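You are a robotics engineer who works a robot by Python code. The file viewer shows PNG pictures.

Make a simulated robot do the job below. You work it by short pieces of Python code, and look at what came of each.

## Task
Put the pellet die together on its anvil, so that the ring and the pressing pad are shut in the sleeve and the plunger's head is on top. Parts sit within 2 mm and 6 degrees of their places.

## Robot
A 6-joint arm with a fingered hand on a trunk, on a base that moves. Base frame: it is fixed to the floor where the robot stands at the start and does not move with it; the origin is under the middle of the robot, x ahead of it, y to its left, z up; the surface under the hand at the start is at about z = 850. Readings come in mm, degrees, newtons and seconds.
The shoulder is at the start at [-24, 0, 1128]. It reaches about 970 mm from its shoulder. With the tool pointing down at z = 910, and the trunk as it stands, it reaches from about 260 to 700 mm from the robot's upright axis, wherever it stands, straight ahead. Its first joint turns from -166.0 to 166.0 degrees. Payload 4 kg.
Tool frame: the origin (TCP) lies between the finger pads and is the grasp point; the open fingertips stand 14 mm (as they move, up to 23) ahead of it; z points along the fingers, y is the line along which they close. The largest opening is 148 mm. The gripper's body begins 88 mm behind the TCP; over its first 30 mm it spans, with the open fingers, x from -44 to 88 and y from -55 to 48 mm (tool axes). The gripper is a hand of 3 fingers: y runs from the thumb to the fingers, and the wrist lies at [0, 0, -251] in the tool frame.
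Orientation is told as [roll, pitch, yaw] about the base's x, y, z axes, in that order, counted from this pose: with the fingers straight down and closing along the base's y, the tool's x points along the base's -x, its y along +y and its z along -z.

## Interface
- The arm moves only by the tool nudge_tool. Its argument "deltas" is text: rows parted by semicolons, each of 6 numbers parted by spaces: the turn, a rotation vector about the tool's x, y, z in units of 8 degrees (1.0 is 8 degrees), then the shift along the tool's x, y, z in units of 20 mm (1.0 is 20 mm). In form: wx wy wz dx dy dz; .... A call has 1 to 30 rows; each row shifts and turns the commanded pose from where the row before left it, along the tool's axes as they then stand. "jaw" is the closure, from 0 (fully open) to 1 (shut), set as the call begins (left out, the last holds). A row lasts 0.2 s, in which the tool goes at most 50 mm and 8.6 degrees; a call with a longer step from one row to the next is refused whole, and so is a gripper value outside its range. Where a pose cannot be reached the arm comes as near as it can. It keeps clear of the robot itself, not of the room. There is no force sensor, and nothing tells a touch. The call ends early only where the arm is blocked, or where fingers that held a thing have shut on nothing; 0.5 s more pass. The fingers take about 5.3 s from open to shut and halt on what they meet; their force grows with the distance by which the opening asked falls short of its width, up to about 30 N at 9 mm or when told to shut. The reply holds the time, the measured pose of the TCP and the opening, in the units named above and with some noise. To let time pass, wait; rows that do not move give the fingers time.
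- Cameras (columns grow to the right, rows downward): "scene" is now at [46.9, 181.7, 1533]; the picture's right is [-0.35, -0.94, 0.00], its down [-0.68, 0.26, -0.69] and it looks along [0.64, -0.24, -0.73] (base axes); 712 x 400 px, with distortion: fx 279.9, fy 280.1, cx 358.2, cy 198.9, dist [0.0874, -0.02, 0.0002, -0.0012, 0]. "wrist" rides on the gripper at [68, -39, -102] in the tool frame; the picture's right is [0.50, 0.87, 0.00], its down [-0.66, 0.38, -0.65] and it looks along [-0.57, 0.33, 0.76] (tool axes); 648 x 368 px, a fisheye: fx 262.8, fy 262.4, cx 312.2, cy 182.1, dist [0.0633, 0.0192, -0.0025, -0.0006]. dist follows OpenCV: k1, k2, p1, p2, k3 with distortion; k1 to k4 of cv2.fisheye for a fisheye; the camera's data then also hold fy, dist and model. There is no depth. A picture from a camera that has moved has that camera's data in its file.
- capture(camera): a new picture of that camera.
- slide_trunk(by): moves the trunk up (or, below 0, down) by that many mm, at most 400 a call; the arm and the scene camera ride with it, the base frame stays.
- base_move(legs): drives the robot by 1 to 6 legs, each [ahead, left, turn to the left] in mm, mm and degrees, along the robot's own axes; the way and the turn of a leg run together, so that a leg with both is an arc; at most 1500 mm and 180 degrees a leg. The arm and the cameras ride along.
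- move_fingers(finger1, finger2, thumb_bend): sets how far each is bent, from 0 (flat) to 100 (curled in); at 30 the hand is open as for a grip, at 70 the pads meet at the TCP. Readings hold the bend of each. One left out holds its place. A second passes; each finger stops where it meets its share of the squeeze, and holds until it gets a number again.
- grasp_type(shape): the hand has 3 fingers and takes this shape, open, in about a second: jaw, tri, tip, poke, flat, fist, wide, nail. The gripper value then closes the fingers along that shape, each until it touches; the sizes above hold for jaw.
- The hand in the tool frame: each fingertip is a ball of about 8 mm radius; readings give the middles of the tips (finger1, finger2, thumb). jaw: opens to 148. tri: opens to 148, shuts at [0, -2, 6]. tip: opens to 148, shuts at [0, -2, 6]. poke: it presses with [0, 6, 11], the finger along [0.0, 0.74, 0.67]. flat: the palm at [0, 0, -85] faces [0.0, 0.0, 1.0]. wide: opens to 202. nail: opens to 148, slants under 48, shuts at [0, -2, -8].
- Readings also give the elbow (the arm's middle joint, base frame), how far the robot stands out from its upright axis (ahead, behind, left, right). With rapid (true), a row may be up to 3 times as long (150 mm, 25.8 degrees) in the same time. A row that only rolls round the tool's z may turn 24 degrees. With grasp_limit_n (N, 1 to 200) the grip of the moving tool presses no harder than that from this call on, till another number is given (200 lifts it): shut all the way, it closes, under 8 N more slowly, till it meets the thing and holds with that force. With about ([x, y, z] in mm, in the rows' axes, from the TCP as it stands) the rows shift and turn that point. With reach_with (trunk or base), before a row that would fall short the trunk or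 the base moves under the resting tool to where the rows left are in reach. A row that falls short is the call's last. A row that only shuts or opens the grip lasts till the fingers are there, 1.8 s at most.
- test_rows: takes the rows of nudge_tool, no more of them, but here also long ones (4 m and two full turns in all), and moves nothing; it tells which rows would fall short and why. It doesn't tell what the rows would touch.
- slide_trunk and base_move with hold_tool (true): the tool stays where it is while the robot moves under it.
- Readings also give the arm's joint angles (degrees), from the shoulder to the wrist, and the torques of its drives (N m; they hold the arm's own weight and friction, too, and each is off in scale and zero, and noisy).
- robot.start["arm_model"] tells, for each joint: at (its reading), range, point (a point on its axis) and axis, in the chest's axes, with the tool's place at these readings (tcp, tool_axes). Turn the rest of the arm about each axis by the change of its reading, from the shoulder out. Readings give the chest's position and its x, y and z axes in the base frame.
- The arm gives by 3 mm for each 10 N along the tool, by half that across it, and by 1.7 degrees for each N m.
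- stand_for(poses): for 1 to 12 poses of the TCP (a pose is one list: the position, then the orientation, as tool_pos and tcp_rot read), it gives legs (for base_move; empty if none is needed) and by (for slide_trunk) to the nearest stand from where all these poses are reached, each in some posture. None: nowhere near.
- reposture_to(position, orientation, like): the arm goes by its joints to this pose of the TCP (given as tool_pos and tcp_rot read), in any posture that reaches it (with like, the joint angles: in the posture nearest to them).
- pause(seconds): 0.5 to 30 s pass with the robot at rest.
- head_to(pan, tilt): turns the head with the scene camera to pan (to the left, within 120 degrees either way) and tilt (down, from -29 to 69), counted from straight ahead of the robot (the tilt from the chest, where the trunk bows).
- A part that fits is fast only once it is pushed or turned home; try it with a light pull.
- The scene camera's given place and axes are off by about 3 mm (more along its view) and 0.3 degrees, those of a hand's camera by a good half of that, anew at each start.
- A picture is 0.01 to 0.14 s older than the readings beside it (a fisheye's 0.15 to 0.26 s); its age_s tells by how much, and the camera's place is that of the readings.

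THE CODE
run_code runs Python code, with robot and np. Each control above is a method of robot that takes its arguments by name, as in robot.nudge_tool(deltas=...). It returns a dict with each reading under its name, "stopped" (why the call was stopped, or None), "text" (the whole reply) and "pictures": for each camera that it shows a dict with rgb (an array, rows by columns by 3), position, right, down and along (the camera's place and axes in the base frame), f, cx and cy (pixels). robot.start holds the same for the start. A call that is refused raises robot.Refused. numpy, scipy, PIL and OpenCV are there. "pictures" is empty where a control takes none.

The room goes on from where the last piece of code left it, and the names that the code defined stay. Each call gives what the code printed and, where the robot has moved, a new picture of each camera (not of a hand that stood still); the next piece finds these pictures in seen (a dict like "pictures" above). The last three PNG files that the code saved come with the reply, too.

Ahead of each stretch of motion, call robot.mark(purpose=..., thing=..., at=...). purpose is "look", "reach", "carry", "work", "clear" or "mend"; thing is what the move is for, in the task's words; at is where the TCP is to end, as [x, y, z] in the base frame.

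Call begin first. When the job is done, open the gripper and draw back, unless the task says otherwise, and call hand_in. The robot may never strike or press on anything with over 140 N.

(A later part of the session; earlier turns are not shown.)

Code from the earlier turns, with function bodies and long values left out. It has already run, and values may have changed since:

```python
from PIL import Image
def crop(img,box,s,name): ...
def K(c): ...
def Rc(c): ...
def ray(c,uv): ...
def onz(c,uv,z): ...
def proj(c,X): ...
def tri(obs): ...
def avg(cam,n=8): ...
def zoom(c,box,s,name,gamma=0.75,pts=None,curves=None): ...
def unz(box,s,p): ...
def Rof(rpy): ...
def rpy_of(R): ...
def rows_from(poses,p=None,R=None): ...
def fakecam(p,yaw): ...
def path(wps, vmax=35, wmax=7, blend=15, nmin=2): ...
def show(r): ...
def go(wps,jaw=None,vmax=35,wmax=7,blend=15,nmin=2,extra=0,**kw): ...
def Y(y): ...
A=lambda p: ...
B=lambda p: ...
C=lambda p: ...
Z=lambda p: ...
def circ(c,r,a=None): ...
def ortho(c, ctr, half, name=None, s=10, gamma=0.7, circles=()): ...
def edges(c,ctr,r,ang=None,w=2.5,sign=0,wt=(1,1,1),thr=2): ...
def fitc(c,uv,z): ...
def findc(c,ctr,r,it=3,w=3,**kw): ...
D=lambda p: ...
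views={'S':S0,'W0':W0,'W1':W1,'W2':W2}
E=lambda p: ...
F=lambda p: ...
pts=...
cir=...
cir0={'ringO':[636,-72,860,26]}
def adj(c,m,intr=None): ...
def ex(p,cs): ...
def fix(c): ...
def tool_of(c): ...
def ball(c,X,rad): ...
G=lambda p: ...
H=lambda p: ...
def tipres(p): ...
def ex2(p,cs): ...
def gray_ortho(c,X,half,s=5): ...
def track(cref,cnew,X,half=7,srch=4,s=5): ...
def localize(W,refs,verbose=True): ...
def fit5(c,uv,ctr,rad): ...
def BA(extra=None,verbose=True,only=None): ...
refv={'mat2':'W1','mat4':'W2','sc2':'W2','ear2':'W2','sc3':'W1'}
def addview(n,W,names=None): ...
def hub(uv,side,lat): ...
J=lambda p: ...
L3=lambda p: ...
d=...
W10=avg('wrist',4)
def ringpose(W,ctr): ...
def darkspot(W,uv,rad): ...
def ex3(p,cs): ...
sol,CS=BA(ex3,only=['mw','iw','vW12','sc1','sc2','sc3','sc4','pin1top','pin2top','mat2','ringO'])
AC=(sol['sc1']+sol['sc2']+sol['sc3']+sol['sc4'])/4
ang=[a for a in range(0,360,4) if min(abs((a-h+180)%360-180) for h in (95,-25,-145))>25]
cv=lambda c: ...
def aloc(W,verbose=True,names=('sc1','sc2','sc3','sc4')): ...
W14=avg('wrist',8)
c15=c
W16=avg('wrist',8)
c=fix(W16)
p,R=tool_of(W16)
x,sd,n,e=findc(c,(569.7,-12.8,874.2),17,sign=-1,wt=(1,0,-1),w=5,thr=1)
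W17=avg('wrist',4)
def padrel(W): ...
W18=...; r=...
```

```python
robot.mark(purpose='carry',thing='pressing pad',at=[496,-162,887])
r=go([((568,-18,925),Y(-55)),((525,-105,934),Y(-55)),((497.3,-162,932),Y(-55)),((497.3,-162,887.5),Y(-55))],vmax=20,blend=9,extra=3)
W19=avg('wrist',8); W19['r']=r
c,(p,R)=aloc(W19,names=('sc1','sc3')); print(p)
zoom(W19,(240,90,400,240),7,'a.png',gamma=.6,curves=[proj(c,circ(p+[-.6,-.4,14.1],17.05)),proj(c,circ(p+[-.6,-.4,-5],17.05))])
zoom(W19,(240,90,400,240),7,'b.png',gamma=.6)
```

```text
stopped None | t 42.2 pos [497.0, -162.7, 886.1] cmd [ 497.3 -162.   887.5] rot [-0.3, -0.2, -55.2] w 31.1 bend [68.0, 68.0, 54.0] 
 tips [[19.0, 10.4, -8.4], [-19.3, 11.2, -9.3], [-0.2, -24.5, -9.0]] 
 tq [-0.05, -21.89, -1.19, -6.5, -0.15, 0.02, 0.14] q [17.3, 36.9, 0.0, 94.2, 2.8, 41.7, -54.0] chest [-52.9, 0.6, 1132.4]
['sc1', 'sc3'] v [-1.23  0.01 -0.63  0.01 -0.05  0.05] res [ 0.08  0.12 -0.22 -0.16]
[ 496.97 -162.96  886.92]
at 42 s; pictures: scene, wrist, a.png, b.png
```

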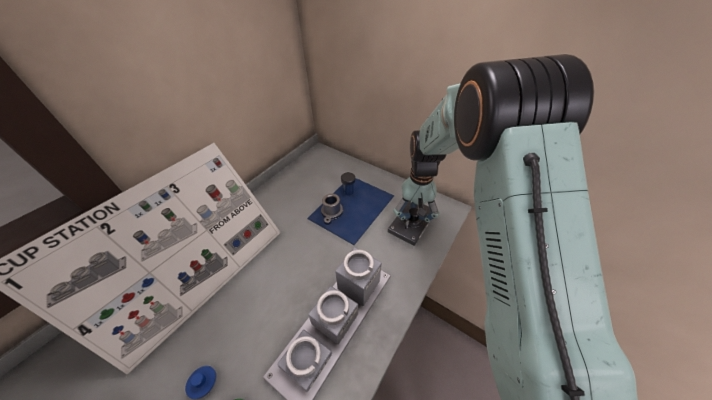

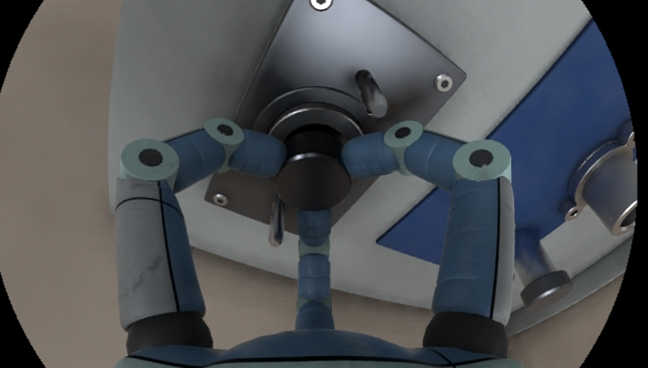

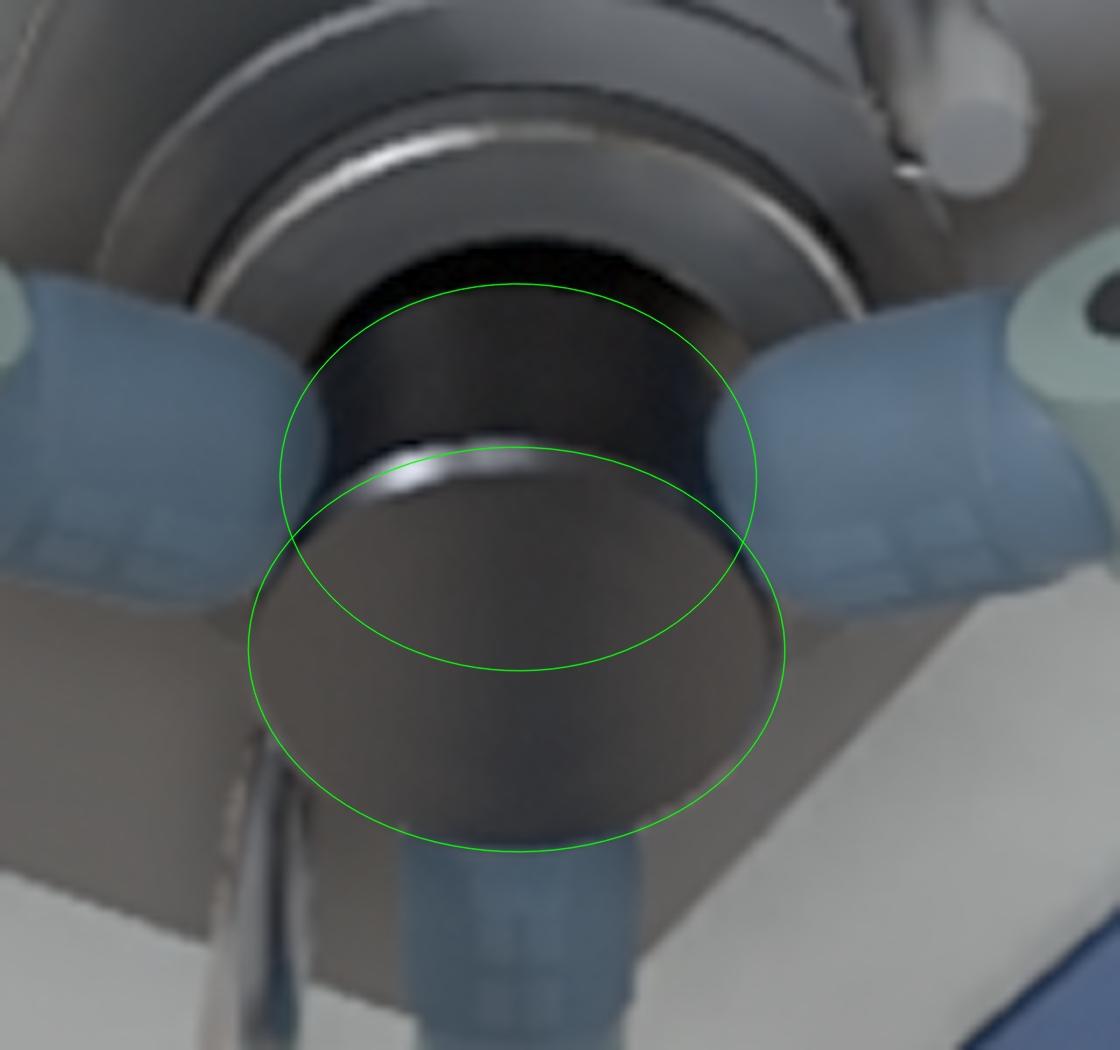

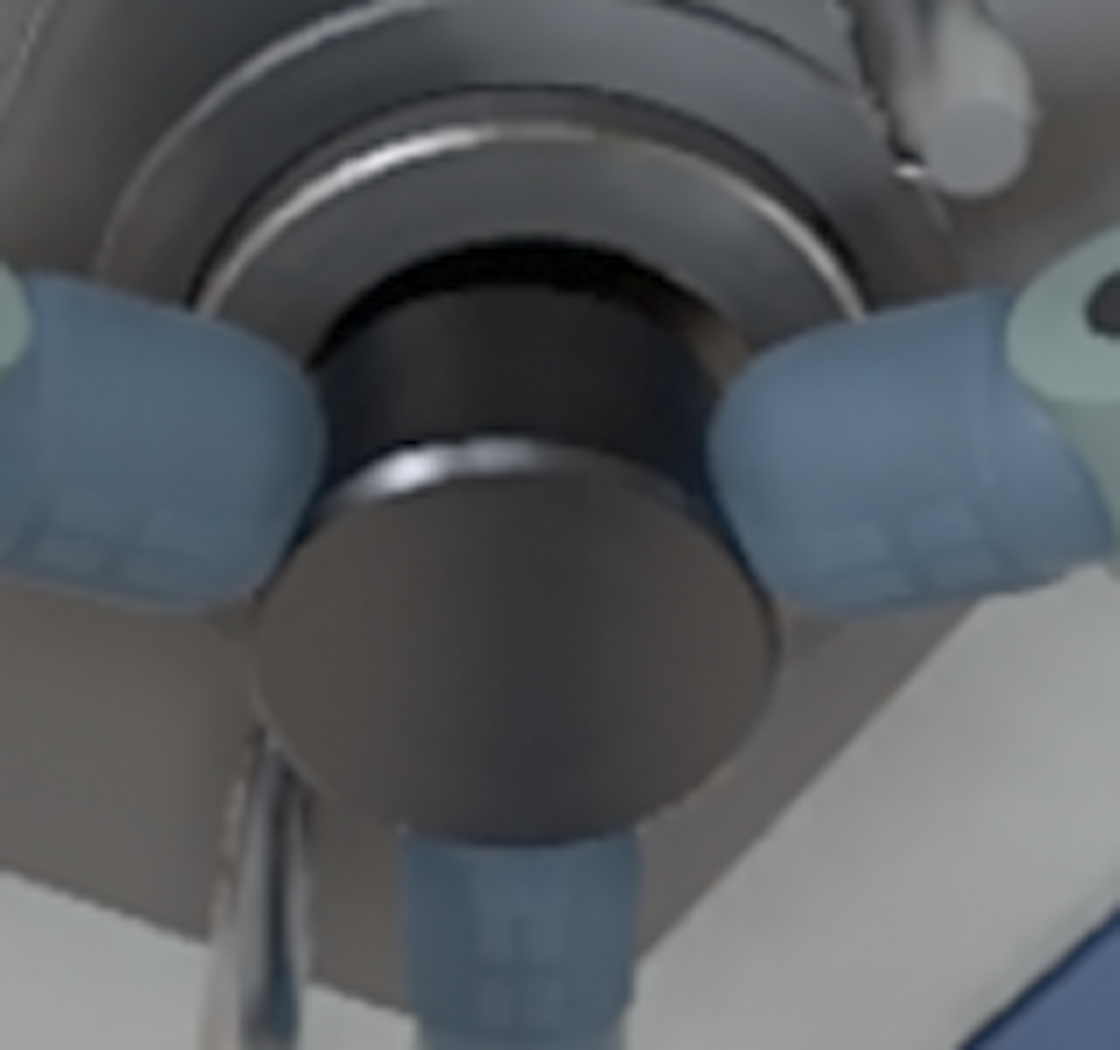

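```python
robot.mark(purpose='carry',thing='pressing pad',at=[496,-162,877.5])
r=go([((497.3,-161.1,885.5),Y(-55)),((497.2,-161.1,878.3),Y(-55))],vmax=3.5,blend=.7,extra=2)
W20=avg('wrist',8); W20['r']=r
c,(p,R)=aloc(W20,names=('sc1','sc3')); print(p)
zoom(W20,(240,90,400,240),7,'a.png',gamma=.6)
```

```text
stopped None | t 43.6 pos [497.5, -160.1, 878.9] cmd [ 497.2 -161.1  878.3] rot [-0.3, -0.1, -55.2] w 30.8 bend [68.0, 68.0, 54.0] 
 tips [[20.2, 11.3, -8.9], [-18.8, 11.5, -8.1], [-0.2, -24.5, -9.0]] 
 tq [-0.06, -21.88, -1.45, -6.52, -0.14, 0.03, 0.14] q [17.1, 37.7, 0.0, 94.5, 2.8, 40.7, -53.9] chest [-52.9, 0.6, 1132.4]
['sc1', 'sc3'] v [-0.03 -0.2   0.71  0.    0.01 -0.01] res [-0.06 -0.01  0.07  0.01]
[ 496.07 -161.3   878.42]
at 44 s; pictures: scene, wrist, a.png
```

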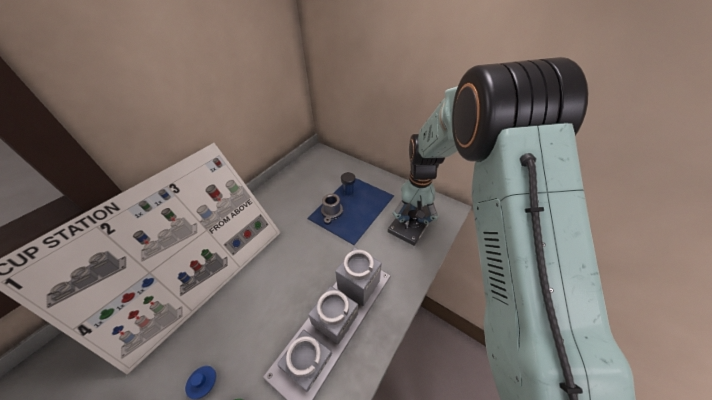

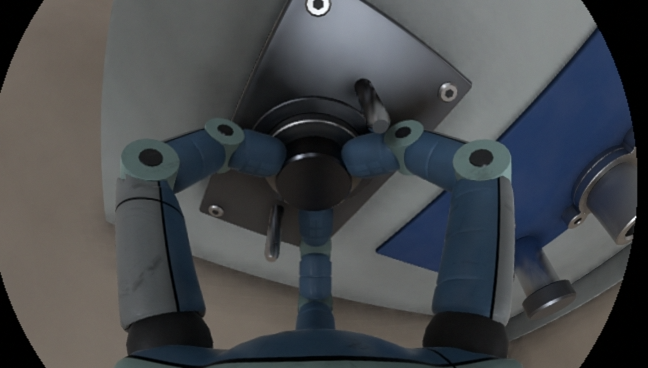

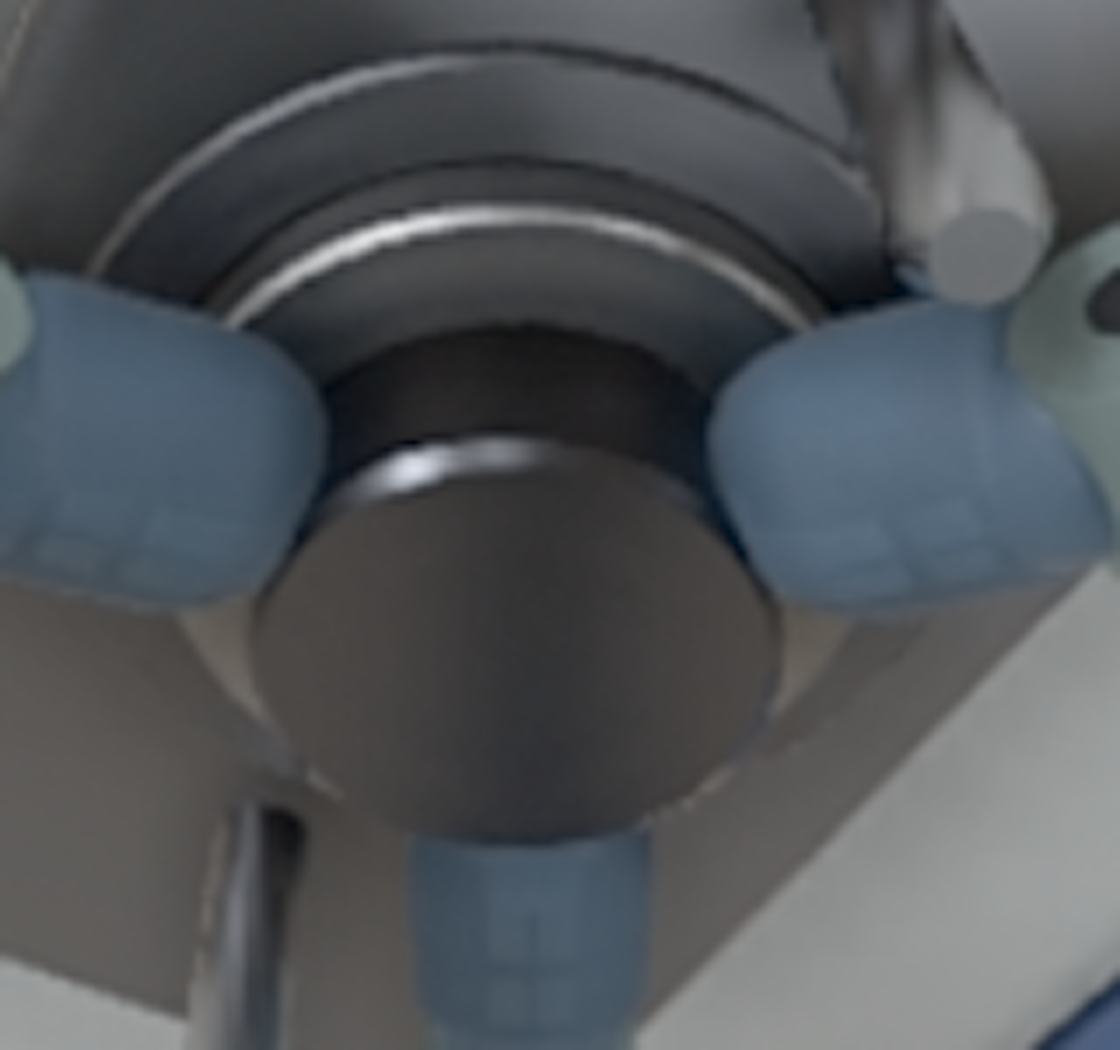

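```python
robot.mark(purpose='clear',thing='pressing pad',at=[496,-162,878])
r=robot.nudge_tool(deltas='0 0 0 0 0 0; 0 0 0 0 0 0',jaw=0.72); show(r)
W21=avg('wrist',8); W21['r']=r
c,(p,R)=aloc(W21,names=('sc1','sc3')); print(p)
zoom(W21,(240,90,400,240),7,'a.png',gamma=.6,curves=[proj(c,circ((496.1,-162.3,889.6),17.05))])
```

```text
stopped None | t 45.0 pos [497.5, -160.1, 879.0] cmd [ 497.2 -161.1  878.3] rot [-0.2, -0.2, -55.2] w 38.5 bend [64.0, 64.0, 51.0] 
 tips [[23.1, 13.5, -7.4], [-22.2, 13.3, -7.8], [-0.5, -28.7, -8.1]] 
 tq [0.01, -20.69, -1.37, -6.13, -0.1, 0.03, 0.12] q [17.1, 37.7, 0.0, 94.5, 2.8, 40.7, -53.9] chest [-53.0, 0.6, 1132.4]
['sc1', 'sc3'] v [ 0.04 -0.1   0.65 -0.    0.01 -0.01] res [-0.05 -0.01  0.07  0.01]
[ 496.09 -161.26  878.68]
at 45 s; pictures: scene, wrist, a.png
```

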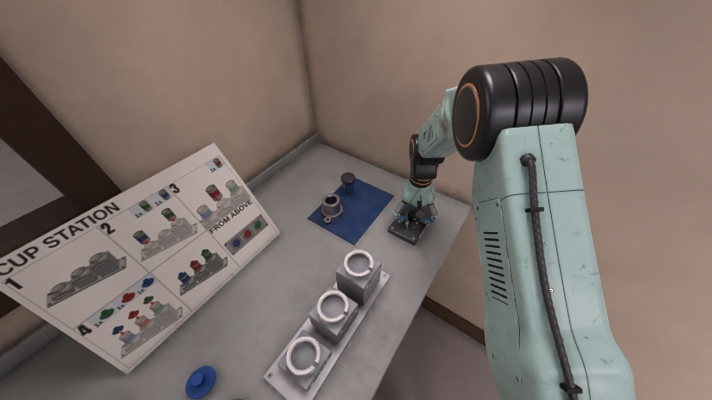

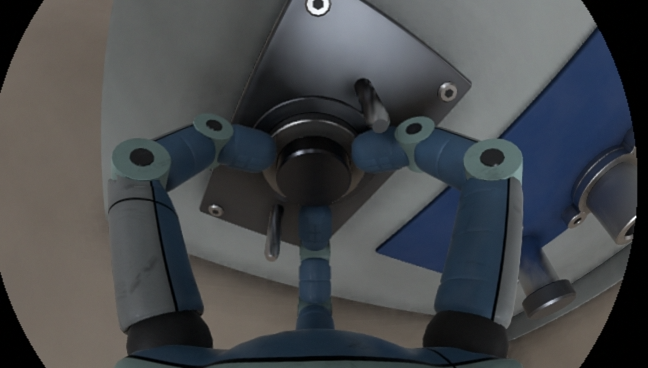

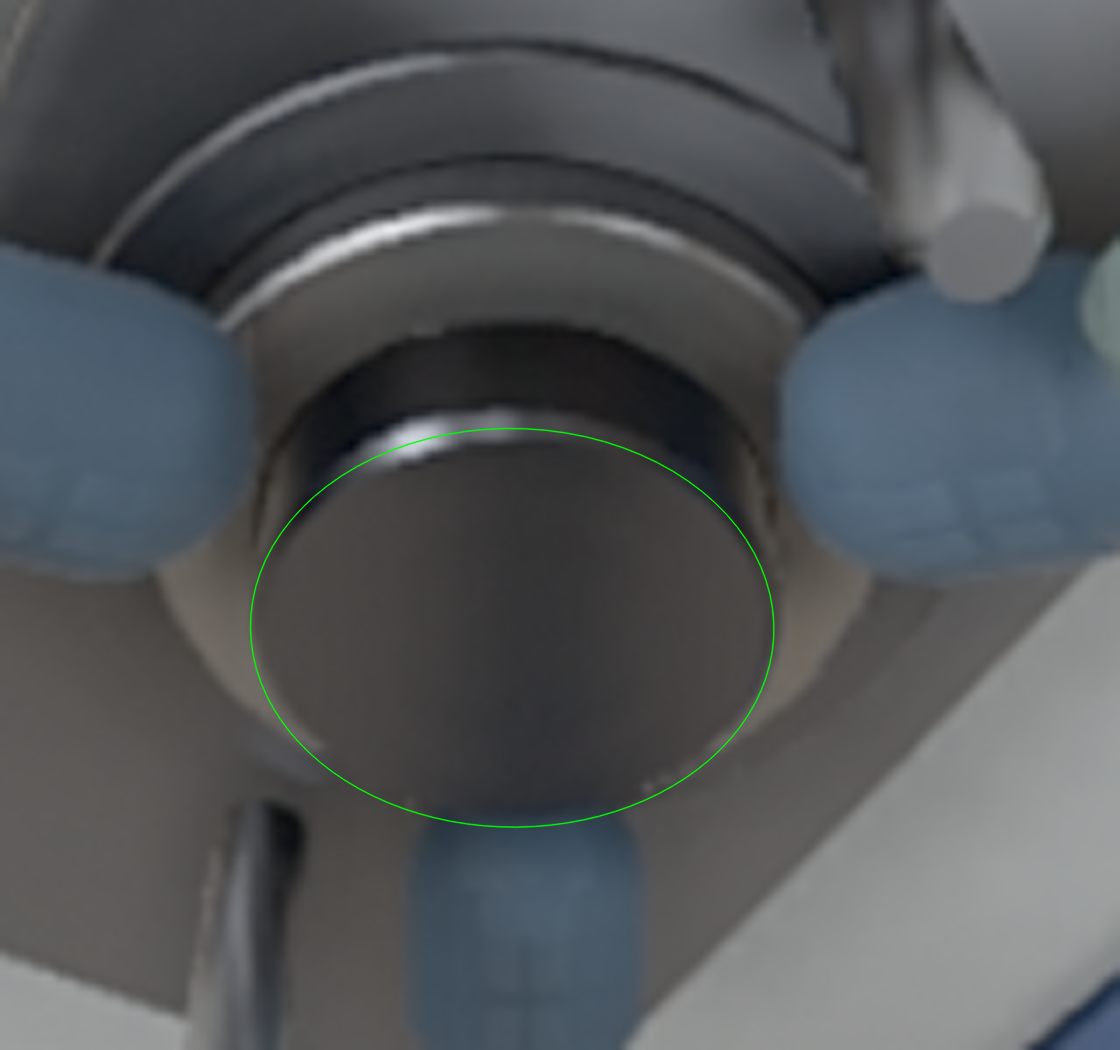

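```python
c18=fix(W18)
ims=[ortho(c18,(586,81.5,867),16,s=14,gamma=.6),ortho(CS['W6'],sol['ear2'],16,s=14,gamma=.6),ortho(CS['W12'],(470.7,-126.7,872),16,s=14,gamma=.6),ortho(c15,(521.4,-198,872),16,s=14,gamma=.6)]
Image.fromarray(np.vstack([np.hstack(ims[:2]),np.hstack(ims[2:])])).save('a.png')
zoom(W18,(0,60,150,260),6,'b.png',gamma=.6)
print(sol['ear1'],sol['ear2'])
```

```text
[585.96  81.52 866.98] [659.83  32.95 866.97]
at 45 s; pictures: a.png, b.png
```

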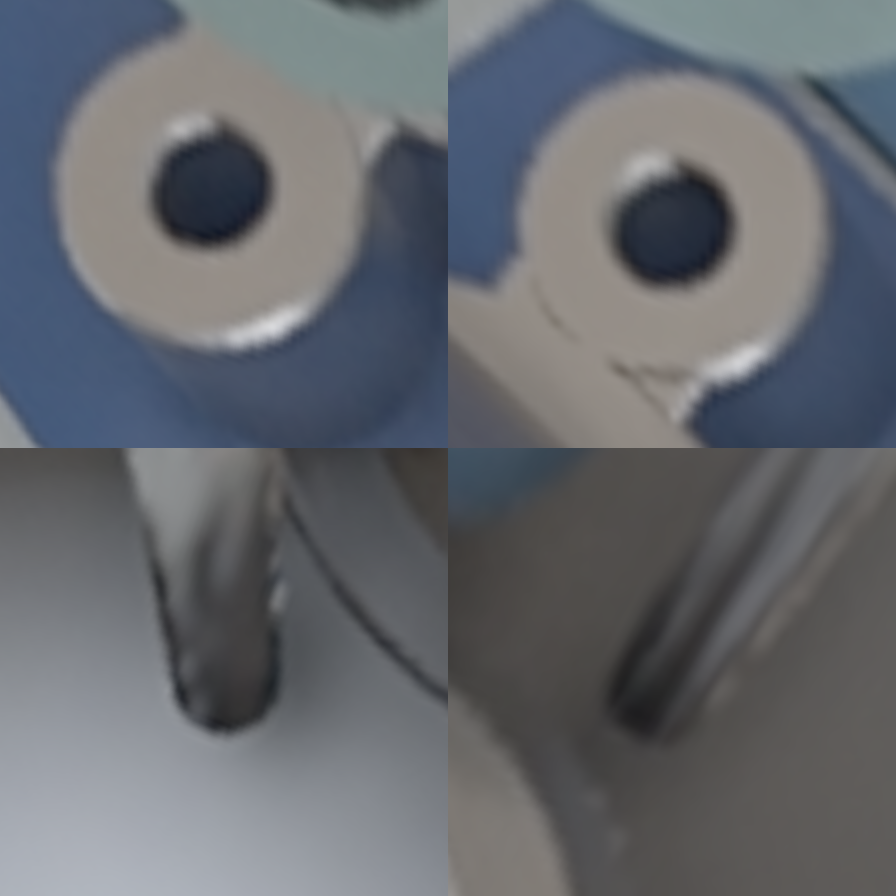

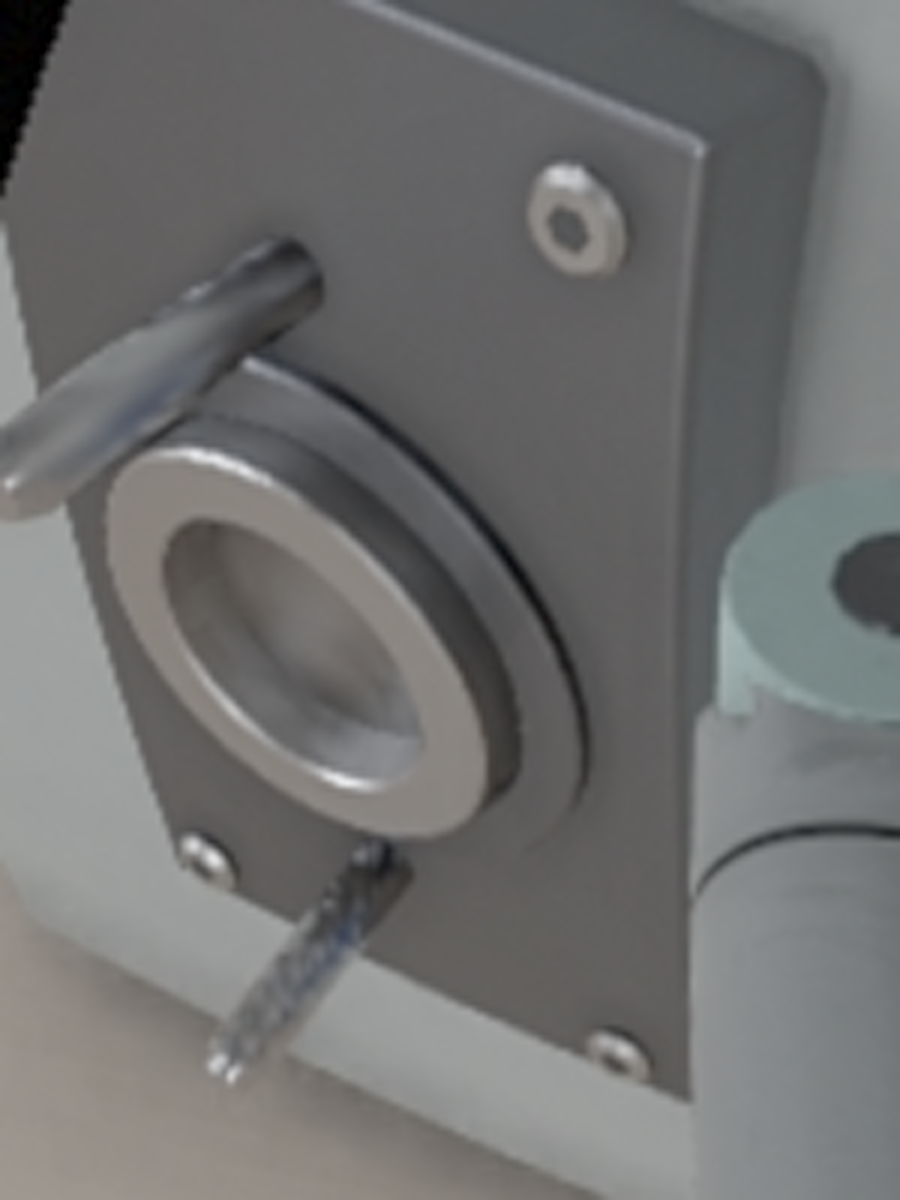

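```python
robot.mark(purpose='clear',thing='pressing pad',at=[500,-156,945])
r=go([((497.2,-161.1,920),Y(-55)),((502,-153,945),Y(-54))],vmax=30,blend=6)
robot.mark(purpose='reach',thing='sleeve',at=[623,57,930])
r=robot.grasp_type(shape='jaw'); show(r)
r=go([((608,31,962),Y(-42)),((623.3,56.3,955),Y(-40)),((623.3,56.3,930),Y(-40))],jaw=0.54,grasp_limit_n=30,vmax=26,blend=8,extra=2)
W22=avg('wrist',8); W22['r']=r
c=fix(W22); p,R=tool_of(W22); print(p)
zoom(W22,(200,20,440,260),5,'a.png',gamma=.6,pts=proj(c,[sol['ear1'],sol['ear2']]),curves=[proj(c,circ((623,57,910),26.7))])
```

```text
stopped None | t 46.2 pos [502.0, -152.3, 944.6] cmd [ 502. -153.  945.] rot [0.1, 0.0, -53.9] w 40.6 bend [63.0, 63.0, 52.0] 
 tips [[26.0, 13.4, -7.9], [-25.5, 13.8, -7.6], [-0.5, -28.7, -8.1]] 
 tq [-0.1, -19.27, -1.13, -7.0, -0.06, 0.06, 0.08] q [16.6, 31.5, 0.0, 93.0, 2.9, 48.3, -54.4] chest [-53.1, 0.6, 1132.4]
stopped None | t 47.1 pos [502.0, -152.3, 944.2] cmd [ 502. -153.  945.] rot [0.1, 0.0, -53.9] w 144.8 bend [30.0, 30.0, 32.0] 
 tips [[70.8, 41.1, 6.0], [-69.4, 40.9, 6.5], [-0.6, -81.1, 6.3]] 
 tq [-0.01, -19.98, -1.19, -6.75, -0.09, 0.02, 0.11] q [16.6, 31.6, 0.0, 93.0, 2.9, 48.4, -54.5] chest [-53.0, 0.6, 1132.4]
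stopped None | t 50.4 pos [623.6, 58.5, 928.7] cmd [623.3  56.3 930. ] rot [-0.4, 0.1, -40.1] w 68.3 bend [52.0, 52.0, 51.0] 
 tips [[35.9, 21.2, 6.1], [-36.4, 21.2, 5.8], [0.0, -41.9, 5.6]] 
 tq [-0.93, -24.52, -1.15, -7.41, -0.07, -0.07, 0.08] q [-5.2, 47.8, 0.0, 63.1, -0.8, 61.9, -44.4] chest [-53.0, 0.6, 1132.4]
[624.14  56.23 928.38]
at 50 s; pictures: scene, wrist, a.png
```

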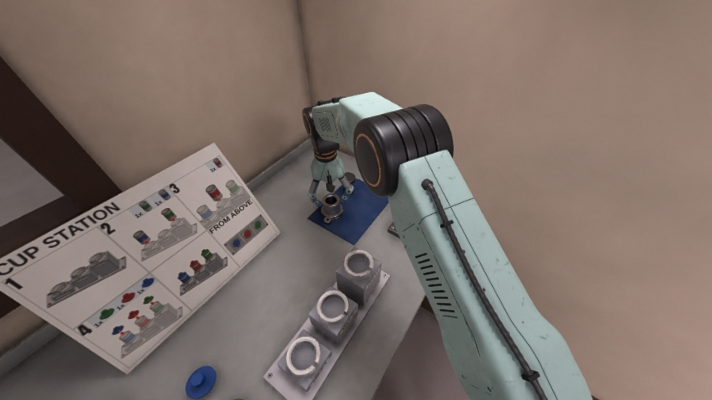

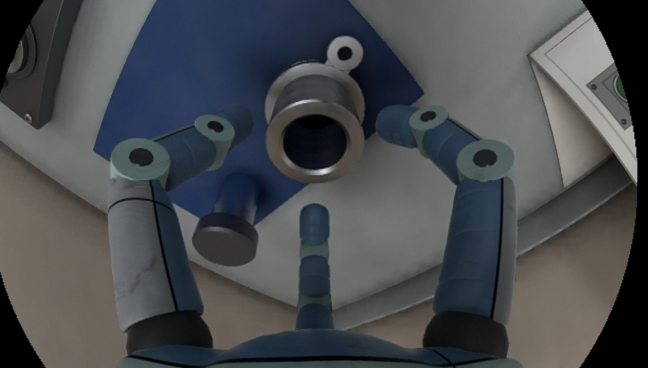

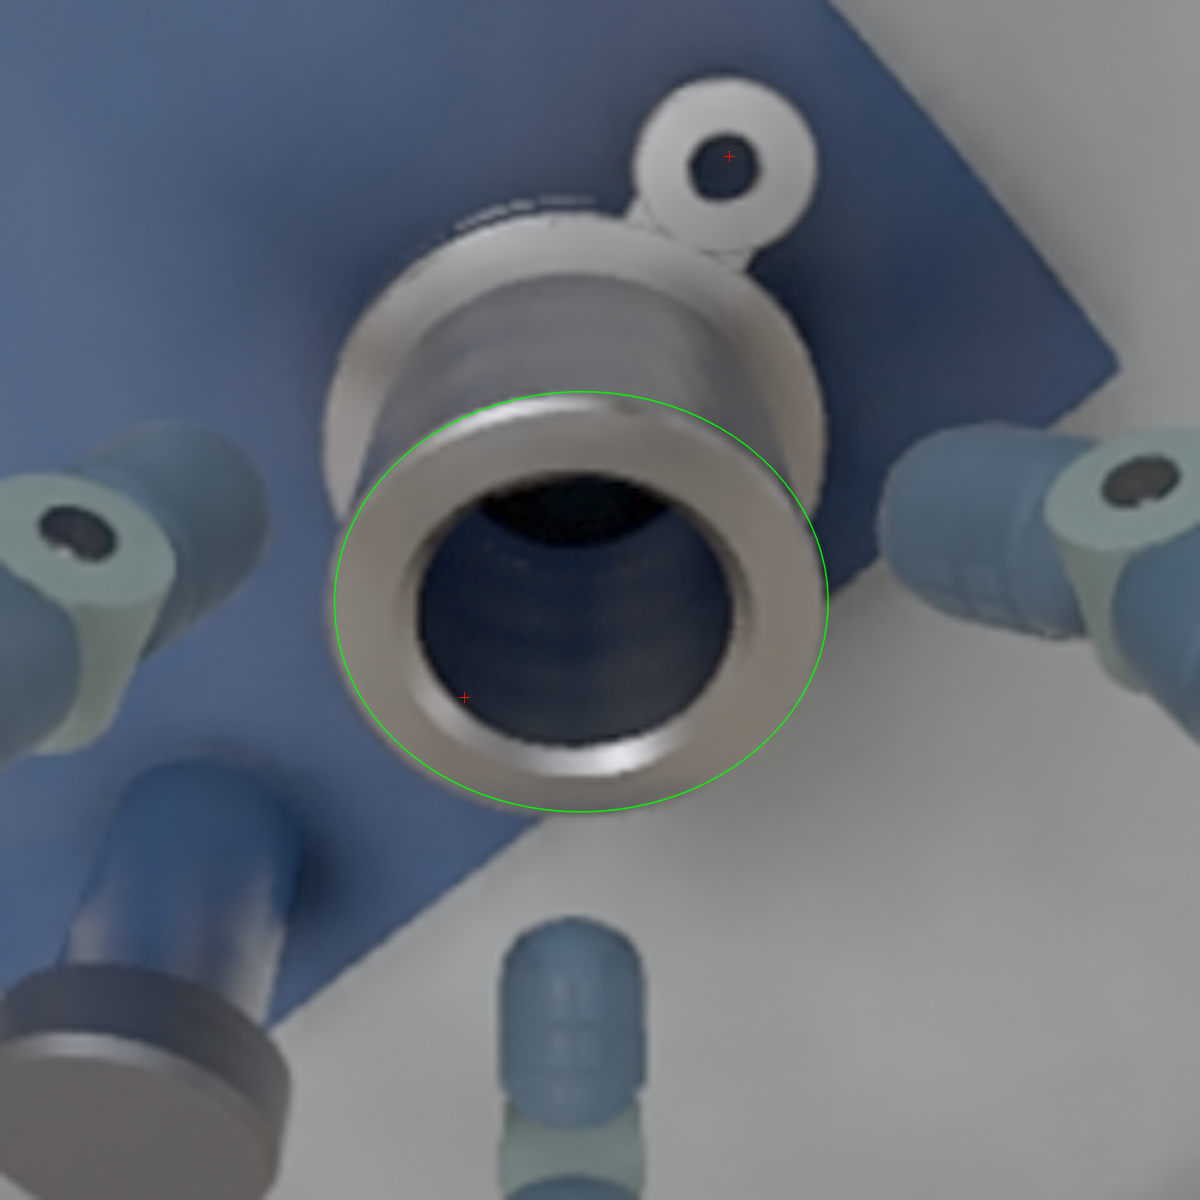

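```python
robot.mark(purpose='reach',thing='sleeve',at=[623,56,901])
r=go([((623.0,56.2,901.5),Y(-40))],vmax=15,extra=2)
W23=avg('wrist',8); W23['r']=r
c=fix(W23); p,R=tool_of(W23); print(p)
x,sd,n,e=findc(c,(623,57,909.5),26.8,sign=-1,wt=(1,0,-1),w=4,thr=1); print(x,sd,n)
zoom(W23,(200,20,440,280),4,'a.png',gamma=.6,curves=[proj(c,circ((x[0],x[1],909.5),x[2]))])
if np.hypot(*(x[:2]-p[:2]))<2.5:
    r=robot.nudge_tool(deltas='0 0 0 0 0 0; 0 0 0 0 0 0',jaw=1.0,grasp_limit_n=30); show(r)
    W24=avg('wrist',8); W24['r']=r
    zoom(W24,(200,20,440,280),4,'b.png',gamma=.6,curves=[proj(c,circ((x[0],x[1],909.5),x[2]))])
```

```text
stopped None | t 51.5 pos [624.0, 56.8, 901.5] cmd [623.   56.2 901.5] rot [-0.3, 0.1, -40.1] w 68.3 bend [52.0, 52.0, 51.0] 
 tips [[35.9, 21.2, 6.1], [-36.4, 21.2, 5.8], [0.0, -41.9, 5.6]] 
 tq [-1.04, -24.72, -1.17, -7.39, -0.14, -0.04, 0.11] q [-5.2, 49.9, 0.0, 63.7, -0.9, 59.1, -44.4] chest [-53.1, 0.6, 1132.4]
[623.14  56.96 901.01]
[623.64  56.9   27.28] 0.15 54
stopped None | t 53.2 pos [623.3, 56.2, 899.2] cmd [623.   56.2 901.5] rot [-0.4, 0.2, -40.1] w 49.1 bend [58.0, 58.0, 57.0] 
 tips [[26.9, 15.9, 4.3], [-26.4, 16.1, 4.7], [0.5, -31.1, 4.7]] 
 tq [-1.48, -26.25, -1.27, -8.62, -0.03, -0.39, 0.09] q [-5.2, 49.9, 0.0, 63.8, -0.9, 59.1, -44.4] chest [-53.1, 0.6, 1132.4]
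at 53 s; pictures: scene, wrist, a.png, b.png
```

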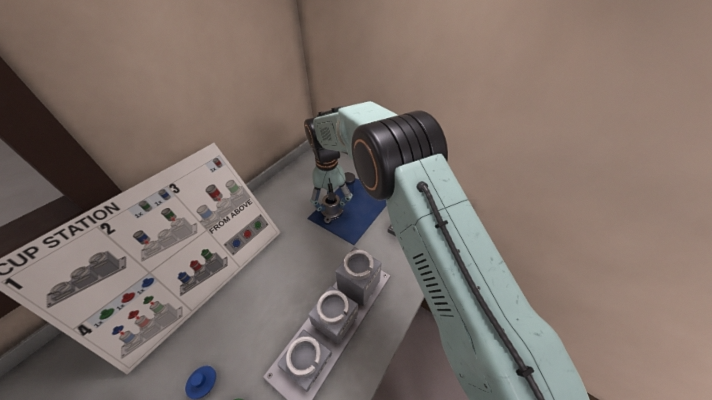

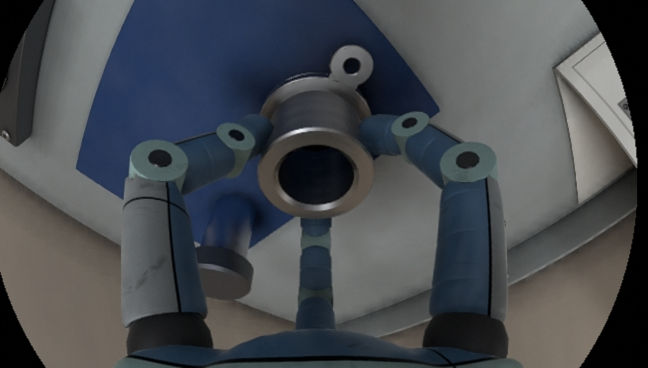

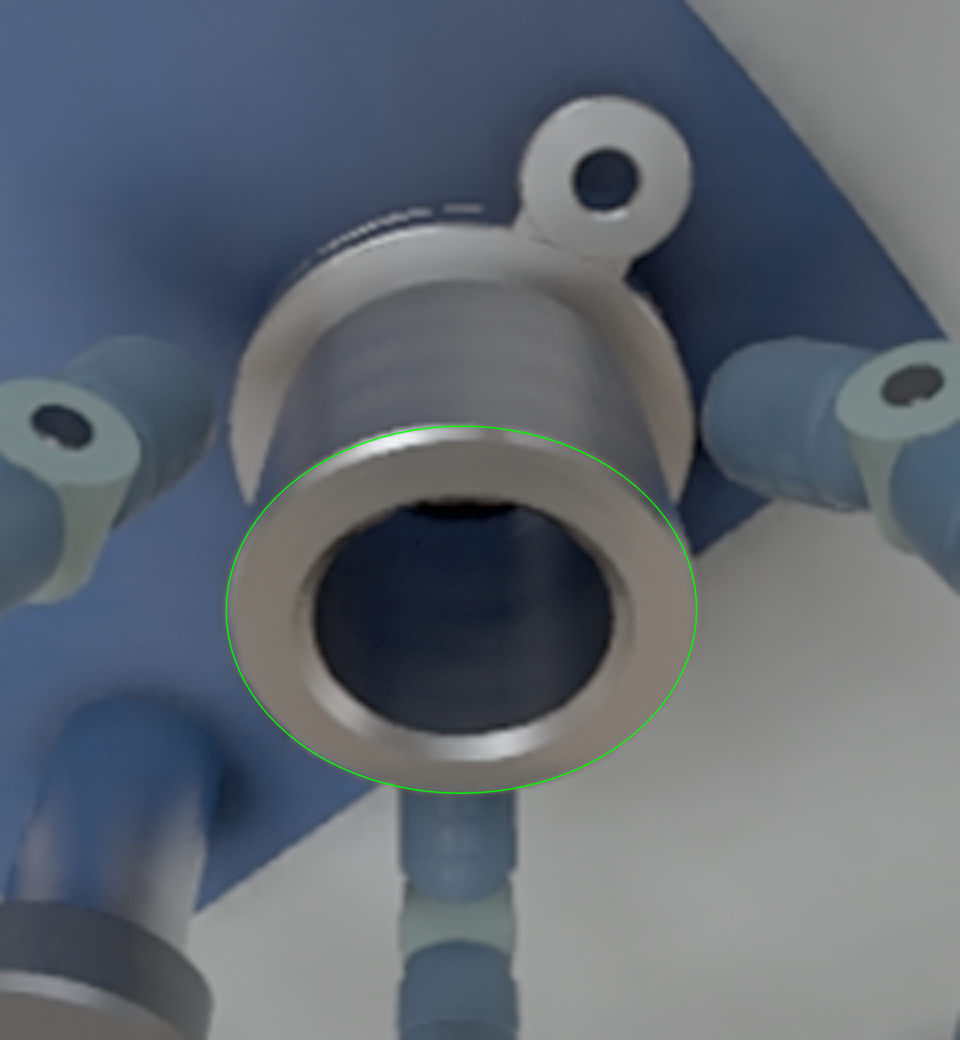

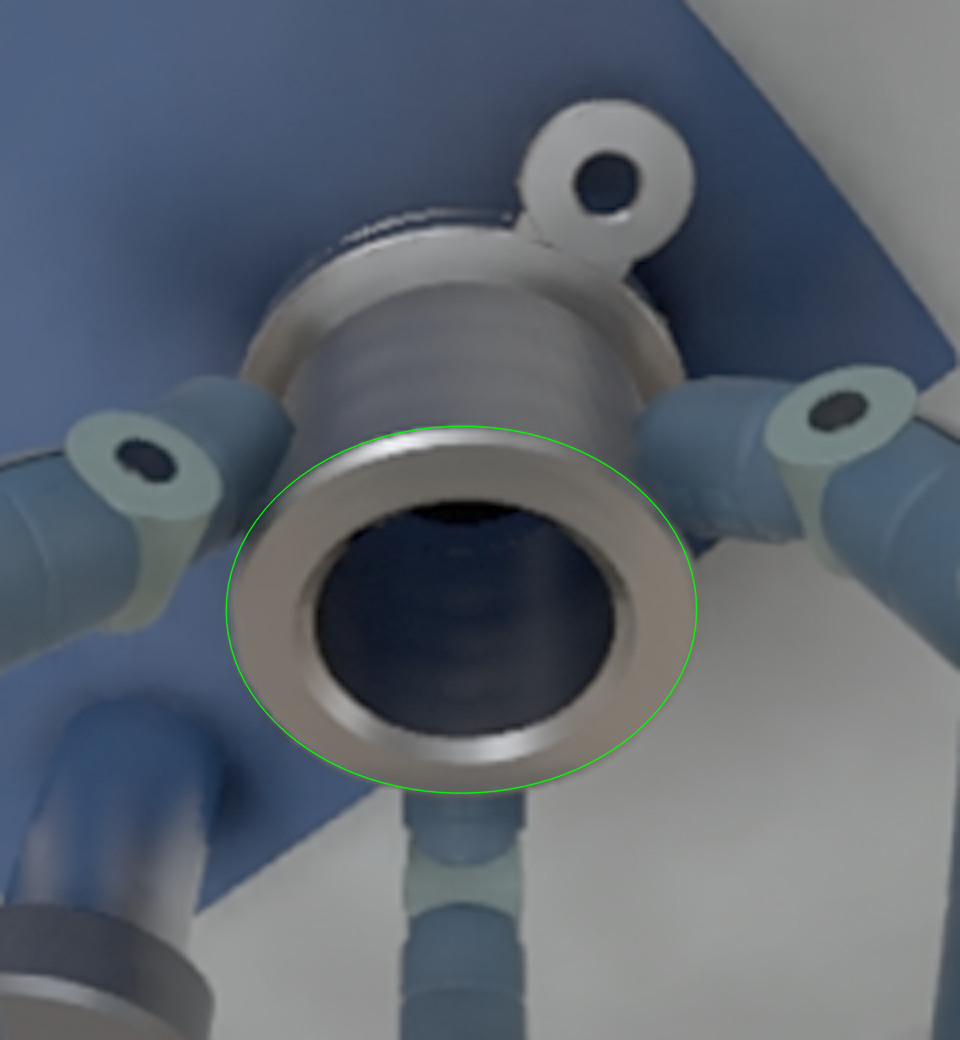

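```python
robot.mark(purpose='carry',thing='sleeve',at=[623,56,918])
r=go([((623.0,56.2,920),Y(-40))],vmax=8,extra=2)
W25=avg('wrist',8); W25['r']=r
zoom(W25,(200,20,440,280),4,'a.png',gamma=.6,curves=[proj(c,circ((x[0],x[1],909.5),x[2]))])
refv.update({'mat3':'W1','sc1':'W1'})
for n,W in (('W17',W17),('W22',W22),('W23',W23)): addview(n,W,names=['mat2','mat3','sc1','sc2']+(['ear2'] if n=='W17' else []))
```

```text
stopped None | t 54.6 pos [623.9, 56.9, 918.5] cmd [623.   56.2 920. ] rot [-0.4, 0.1, -40.1] w 49.1 bend [58.0, 58.0, 57.0] 
 tips [[26.9, 15.9, 4.3], [-26.4, 16.1, 4.7], [0.5, -31.1, 4.7]] 
 tq [-1.15, -28.68, -1.3, -10.4, -0.16, 0.09, 0.1] q [-5.1, 48.5, 0.0, 63.4, -0.8, 60.9, -44.5] chest [-53.1, 0.1, 1131.5]
W17 ['mat3']
W22 ['mat2', 'mat3']
W23 ['mat2']
at 55 s; pictures: scene, wrist, a.png
```

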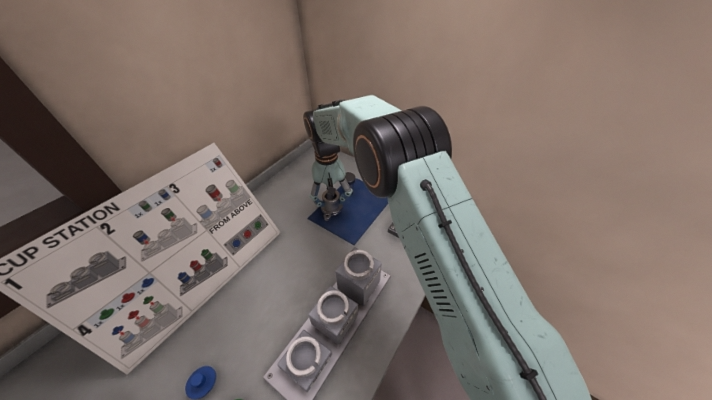

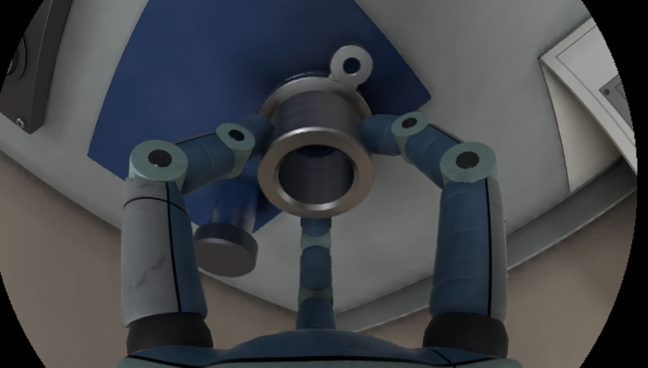

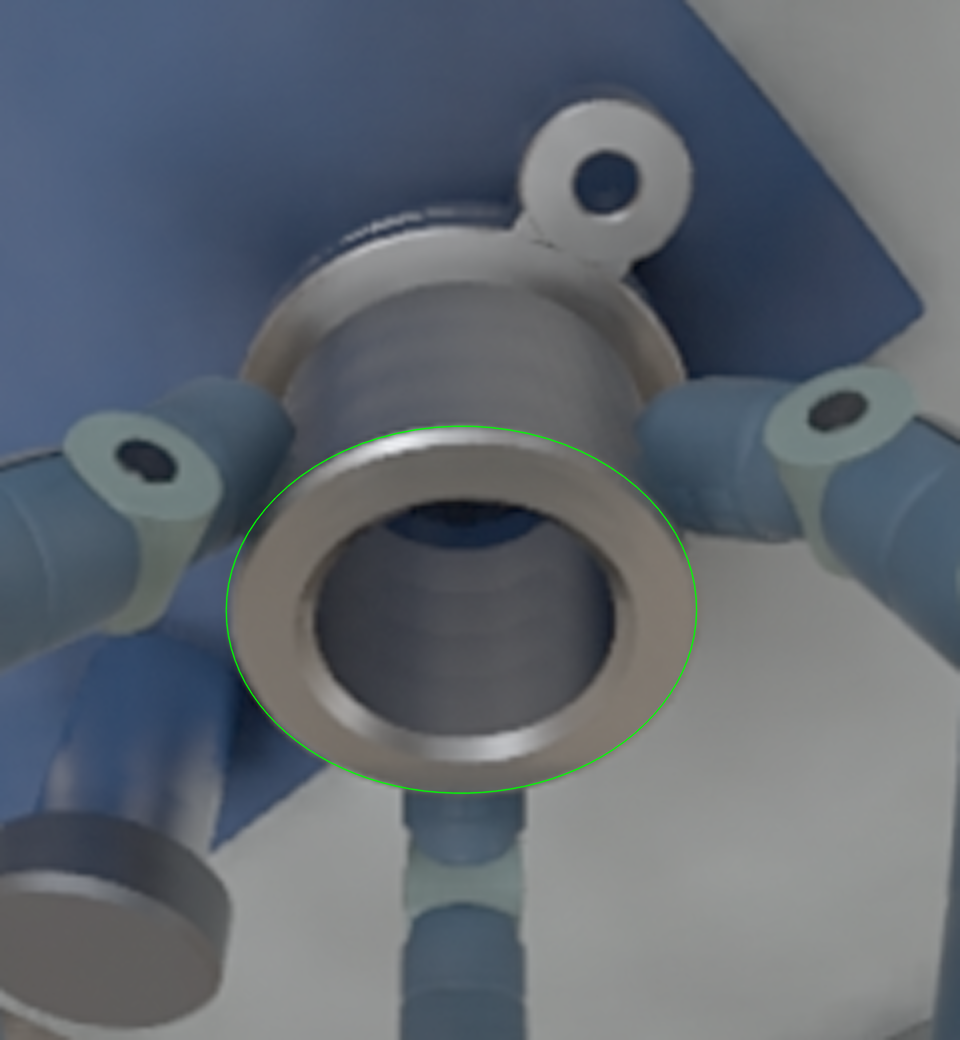

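```python
def cam(n): return CS[n] if n in CS else fix(views[n])
def earedges(c,ctr,away,span=110):
    return findc(c,ctr,10.9,sign=-1,wt=(1,0,-.3),ang=np.arange(away-span,away+span,6),w=5,thr=3)
cir['E1']={}; cir['E2']={}
for n in ('W22','W23','W0'):
    x,sd,m,e=earedges(cam(n),sol['ear1'],146.7); print(n,x,sd,m); cir['E1'][n]=e
x,sd,m,e=earedges(cam('W17'),sol['ear1']+[1,1,0],170,75); print('W17',x,sd,m); cir['E1']['W17']=e
for n in ('W1','W2','W4','W6'):
    x,sd,m,e=earedges(cam(n),sol['ear2'],-50,95); print(n,x,sd,m); cir['E2'][n]=e
cir0['E1']=[*sol['ear1'],11]; cir0['E2']=[*sol['ear2'],11]
cir['bore']={}; cir0['bore']=[623,57,909,17.6]; cir['top']={}; cir0['top']=[623,57,909,27]
for n in ('W22','W23','W0'):
    x,sd,m,e=findc(cam(n),(623,57,909.5),26.8,sign=-1,wt=(1,0,-1),w=4,thr=1); print('top',n,x,sd,m); cir['top'][n]=e
del cir['bore']
for n in ('W17','W22','W23'):
    for k in ('sc1','sc2'):
        u=proj(cam(n),sol[k])[0]
        if 8<u[0]<640 and 8<u[1]<360:
            pts[k][n]=darkspot(views[n],track(CS['W6' if k=='sc2' else 'W12'],cam(n),sol[k],half=5)[0],2.5*263/np.linalg.norm(sol[k]-cam(n)['position'])); print(n,k,u,pts[k][n])
def ex4(p,cs):
    m=(p['E1']+p['E2'])[:2]/2
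    return ex3(p,cs)+[(p['E1'][2]-p['E2'][2])/.1,(p['E1'][3]-p['E2'][3])/.1,*((m-p['top'][:2])/.3),(np.linalg.norm((p['E1']-p['E2'])[:2])-np.linalg.norm((p['pin1top']-p['pin2top'])[:2]))/.2]
sol,CS=BA(ex4,only=['mw','iw','vW17','vW22','vW23','sc1','sc2','sc3','sc4','pin1top','pin2top','mat2','mat3','ringO','E1','E2','top'])
AC=(sol['sc1']+sol['sc2']+sol['sc3']+sol['sc4'])/4; print('anvil',AC,(sol['pin1top']+sol['pin2top'])/2)
d=sol['E1']-sol['E2']; print('ears',np.degrees(np.arctan2(d[1],d[0])),np.hypot(*d[:2])); d=sol['pin1top']-sol['pin2top']; print('pins',np.degrees(np.arctan2(d[1],d[0])),np.hypot(*d[:2]))
p23,R23=tool_of(adj(W23,sol['vW23'])); print(p23,rpy_of(R23))
```

```text
W22 [587.44  80.9   10.93] 0.06 37
W23 [586.61  82.35  11.07] 0.1 37
W0 [586.17  81.35  10.74] 0.25 37
W17 [585.17  81.96  10.87] 0.05 25
W1 [658.83  32.56  11.46] 0.1 32
W2 [659.13  33.1   11.27] 0.07 32
W4 [659.23  33.14  11.26] 0.08 32
W6 [659.28  33.07  11.19] 0.05 32
top W22 [623.79  55.92  26.85] 0.11 47
top W23 [623.64  56.9   27.28] 0.15 54
top W0 [623.15  56.32  27.1 ] 0.22 60
Traceback (most recent call last):
  File "code44", line 20, in <module>
    pts[k][n]=darkspot(views[n],track(CS['W6' if k=='sc2' else 'W12'],cam(n),sol[k],half=5)[0],2.5*263/np.linalg.norm(sol[k]-cam(n)['position'])); print(n,k,u,pts[k][n])
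              ~~~~~~~~^^^^^^^^^^^^^^^^^^^^^^^^^^^^^^^^^^^^^^^^^^^^^^^^^^^^^^^^^^^^^^^^^^^^^^^^^^^^^^^^^^^^^^^^^^^^^^^^^^^^^^^^^^^^^^^^^^^^^^^^^^^
  File "code30", line 6, in darkspot
    v=map_coordinates(im,[u[1]+yy,u[0]+xx],order=3); th=(v[m].min()+np.percentile(v[m],75))/2
                          ~^^^
IndexError: too many indices for array: array is 0-dimensional, but 1 were indexed
at 55 s; pictures: none, as the robot has not moved
```

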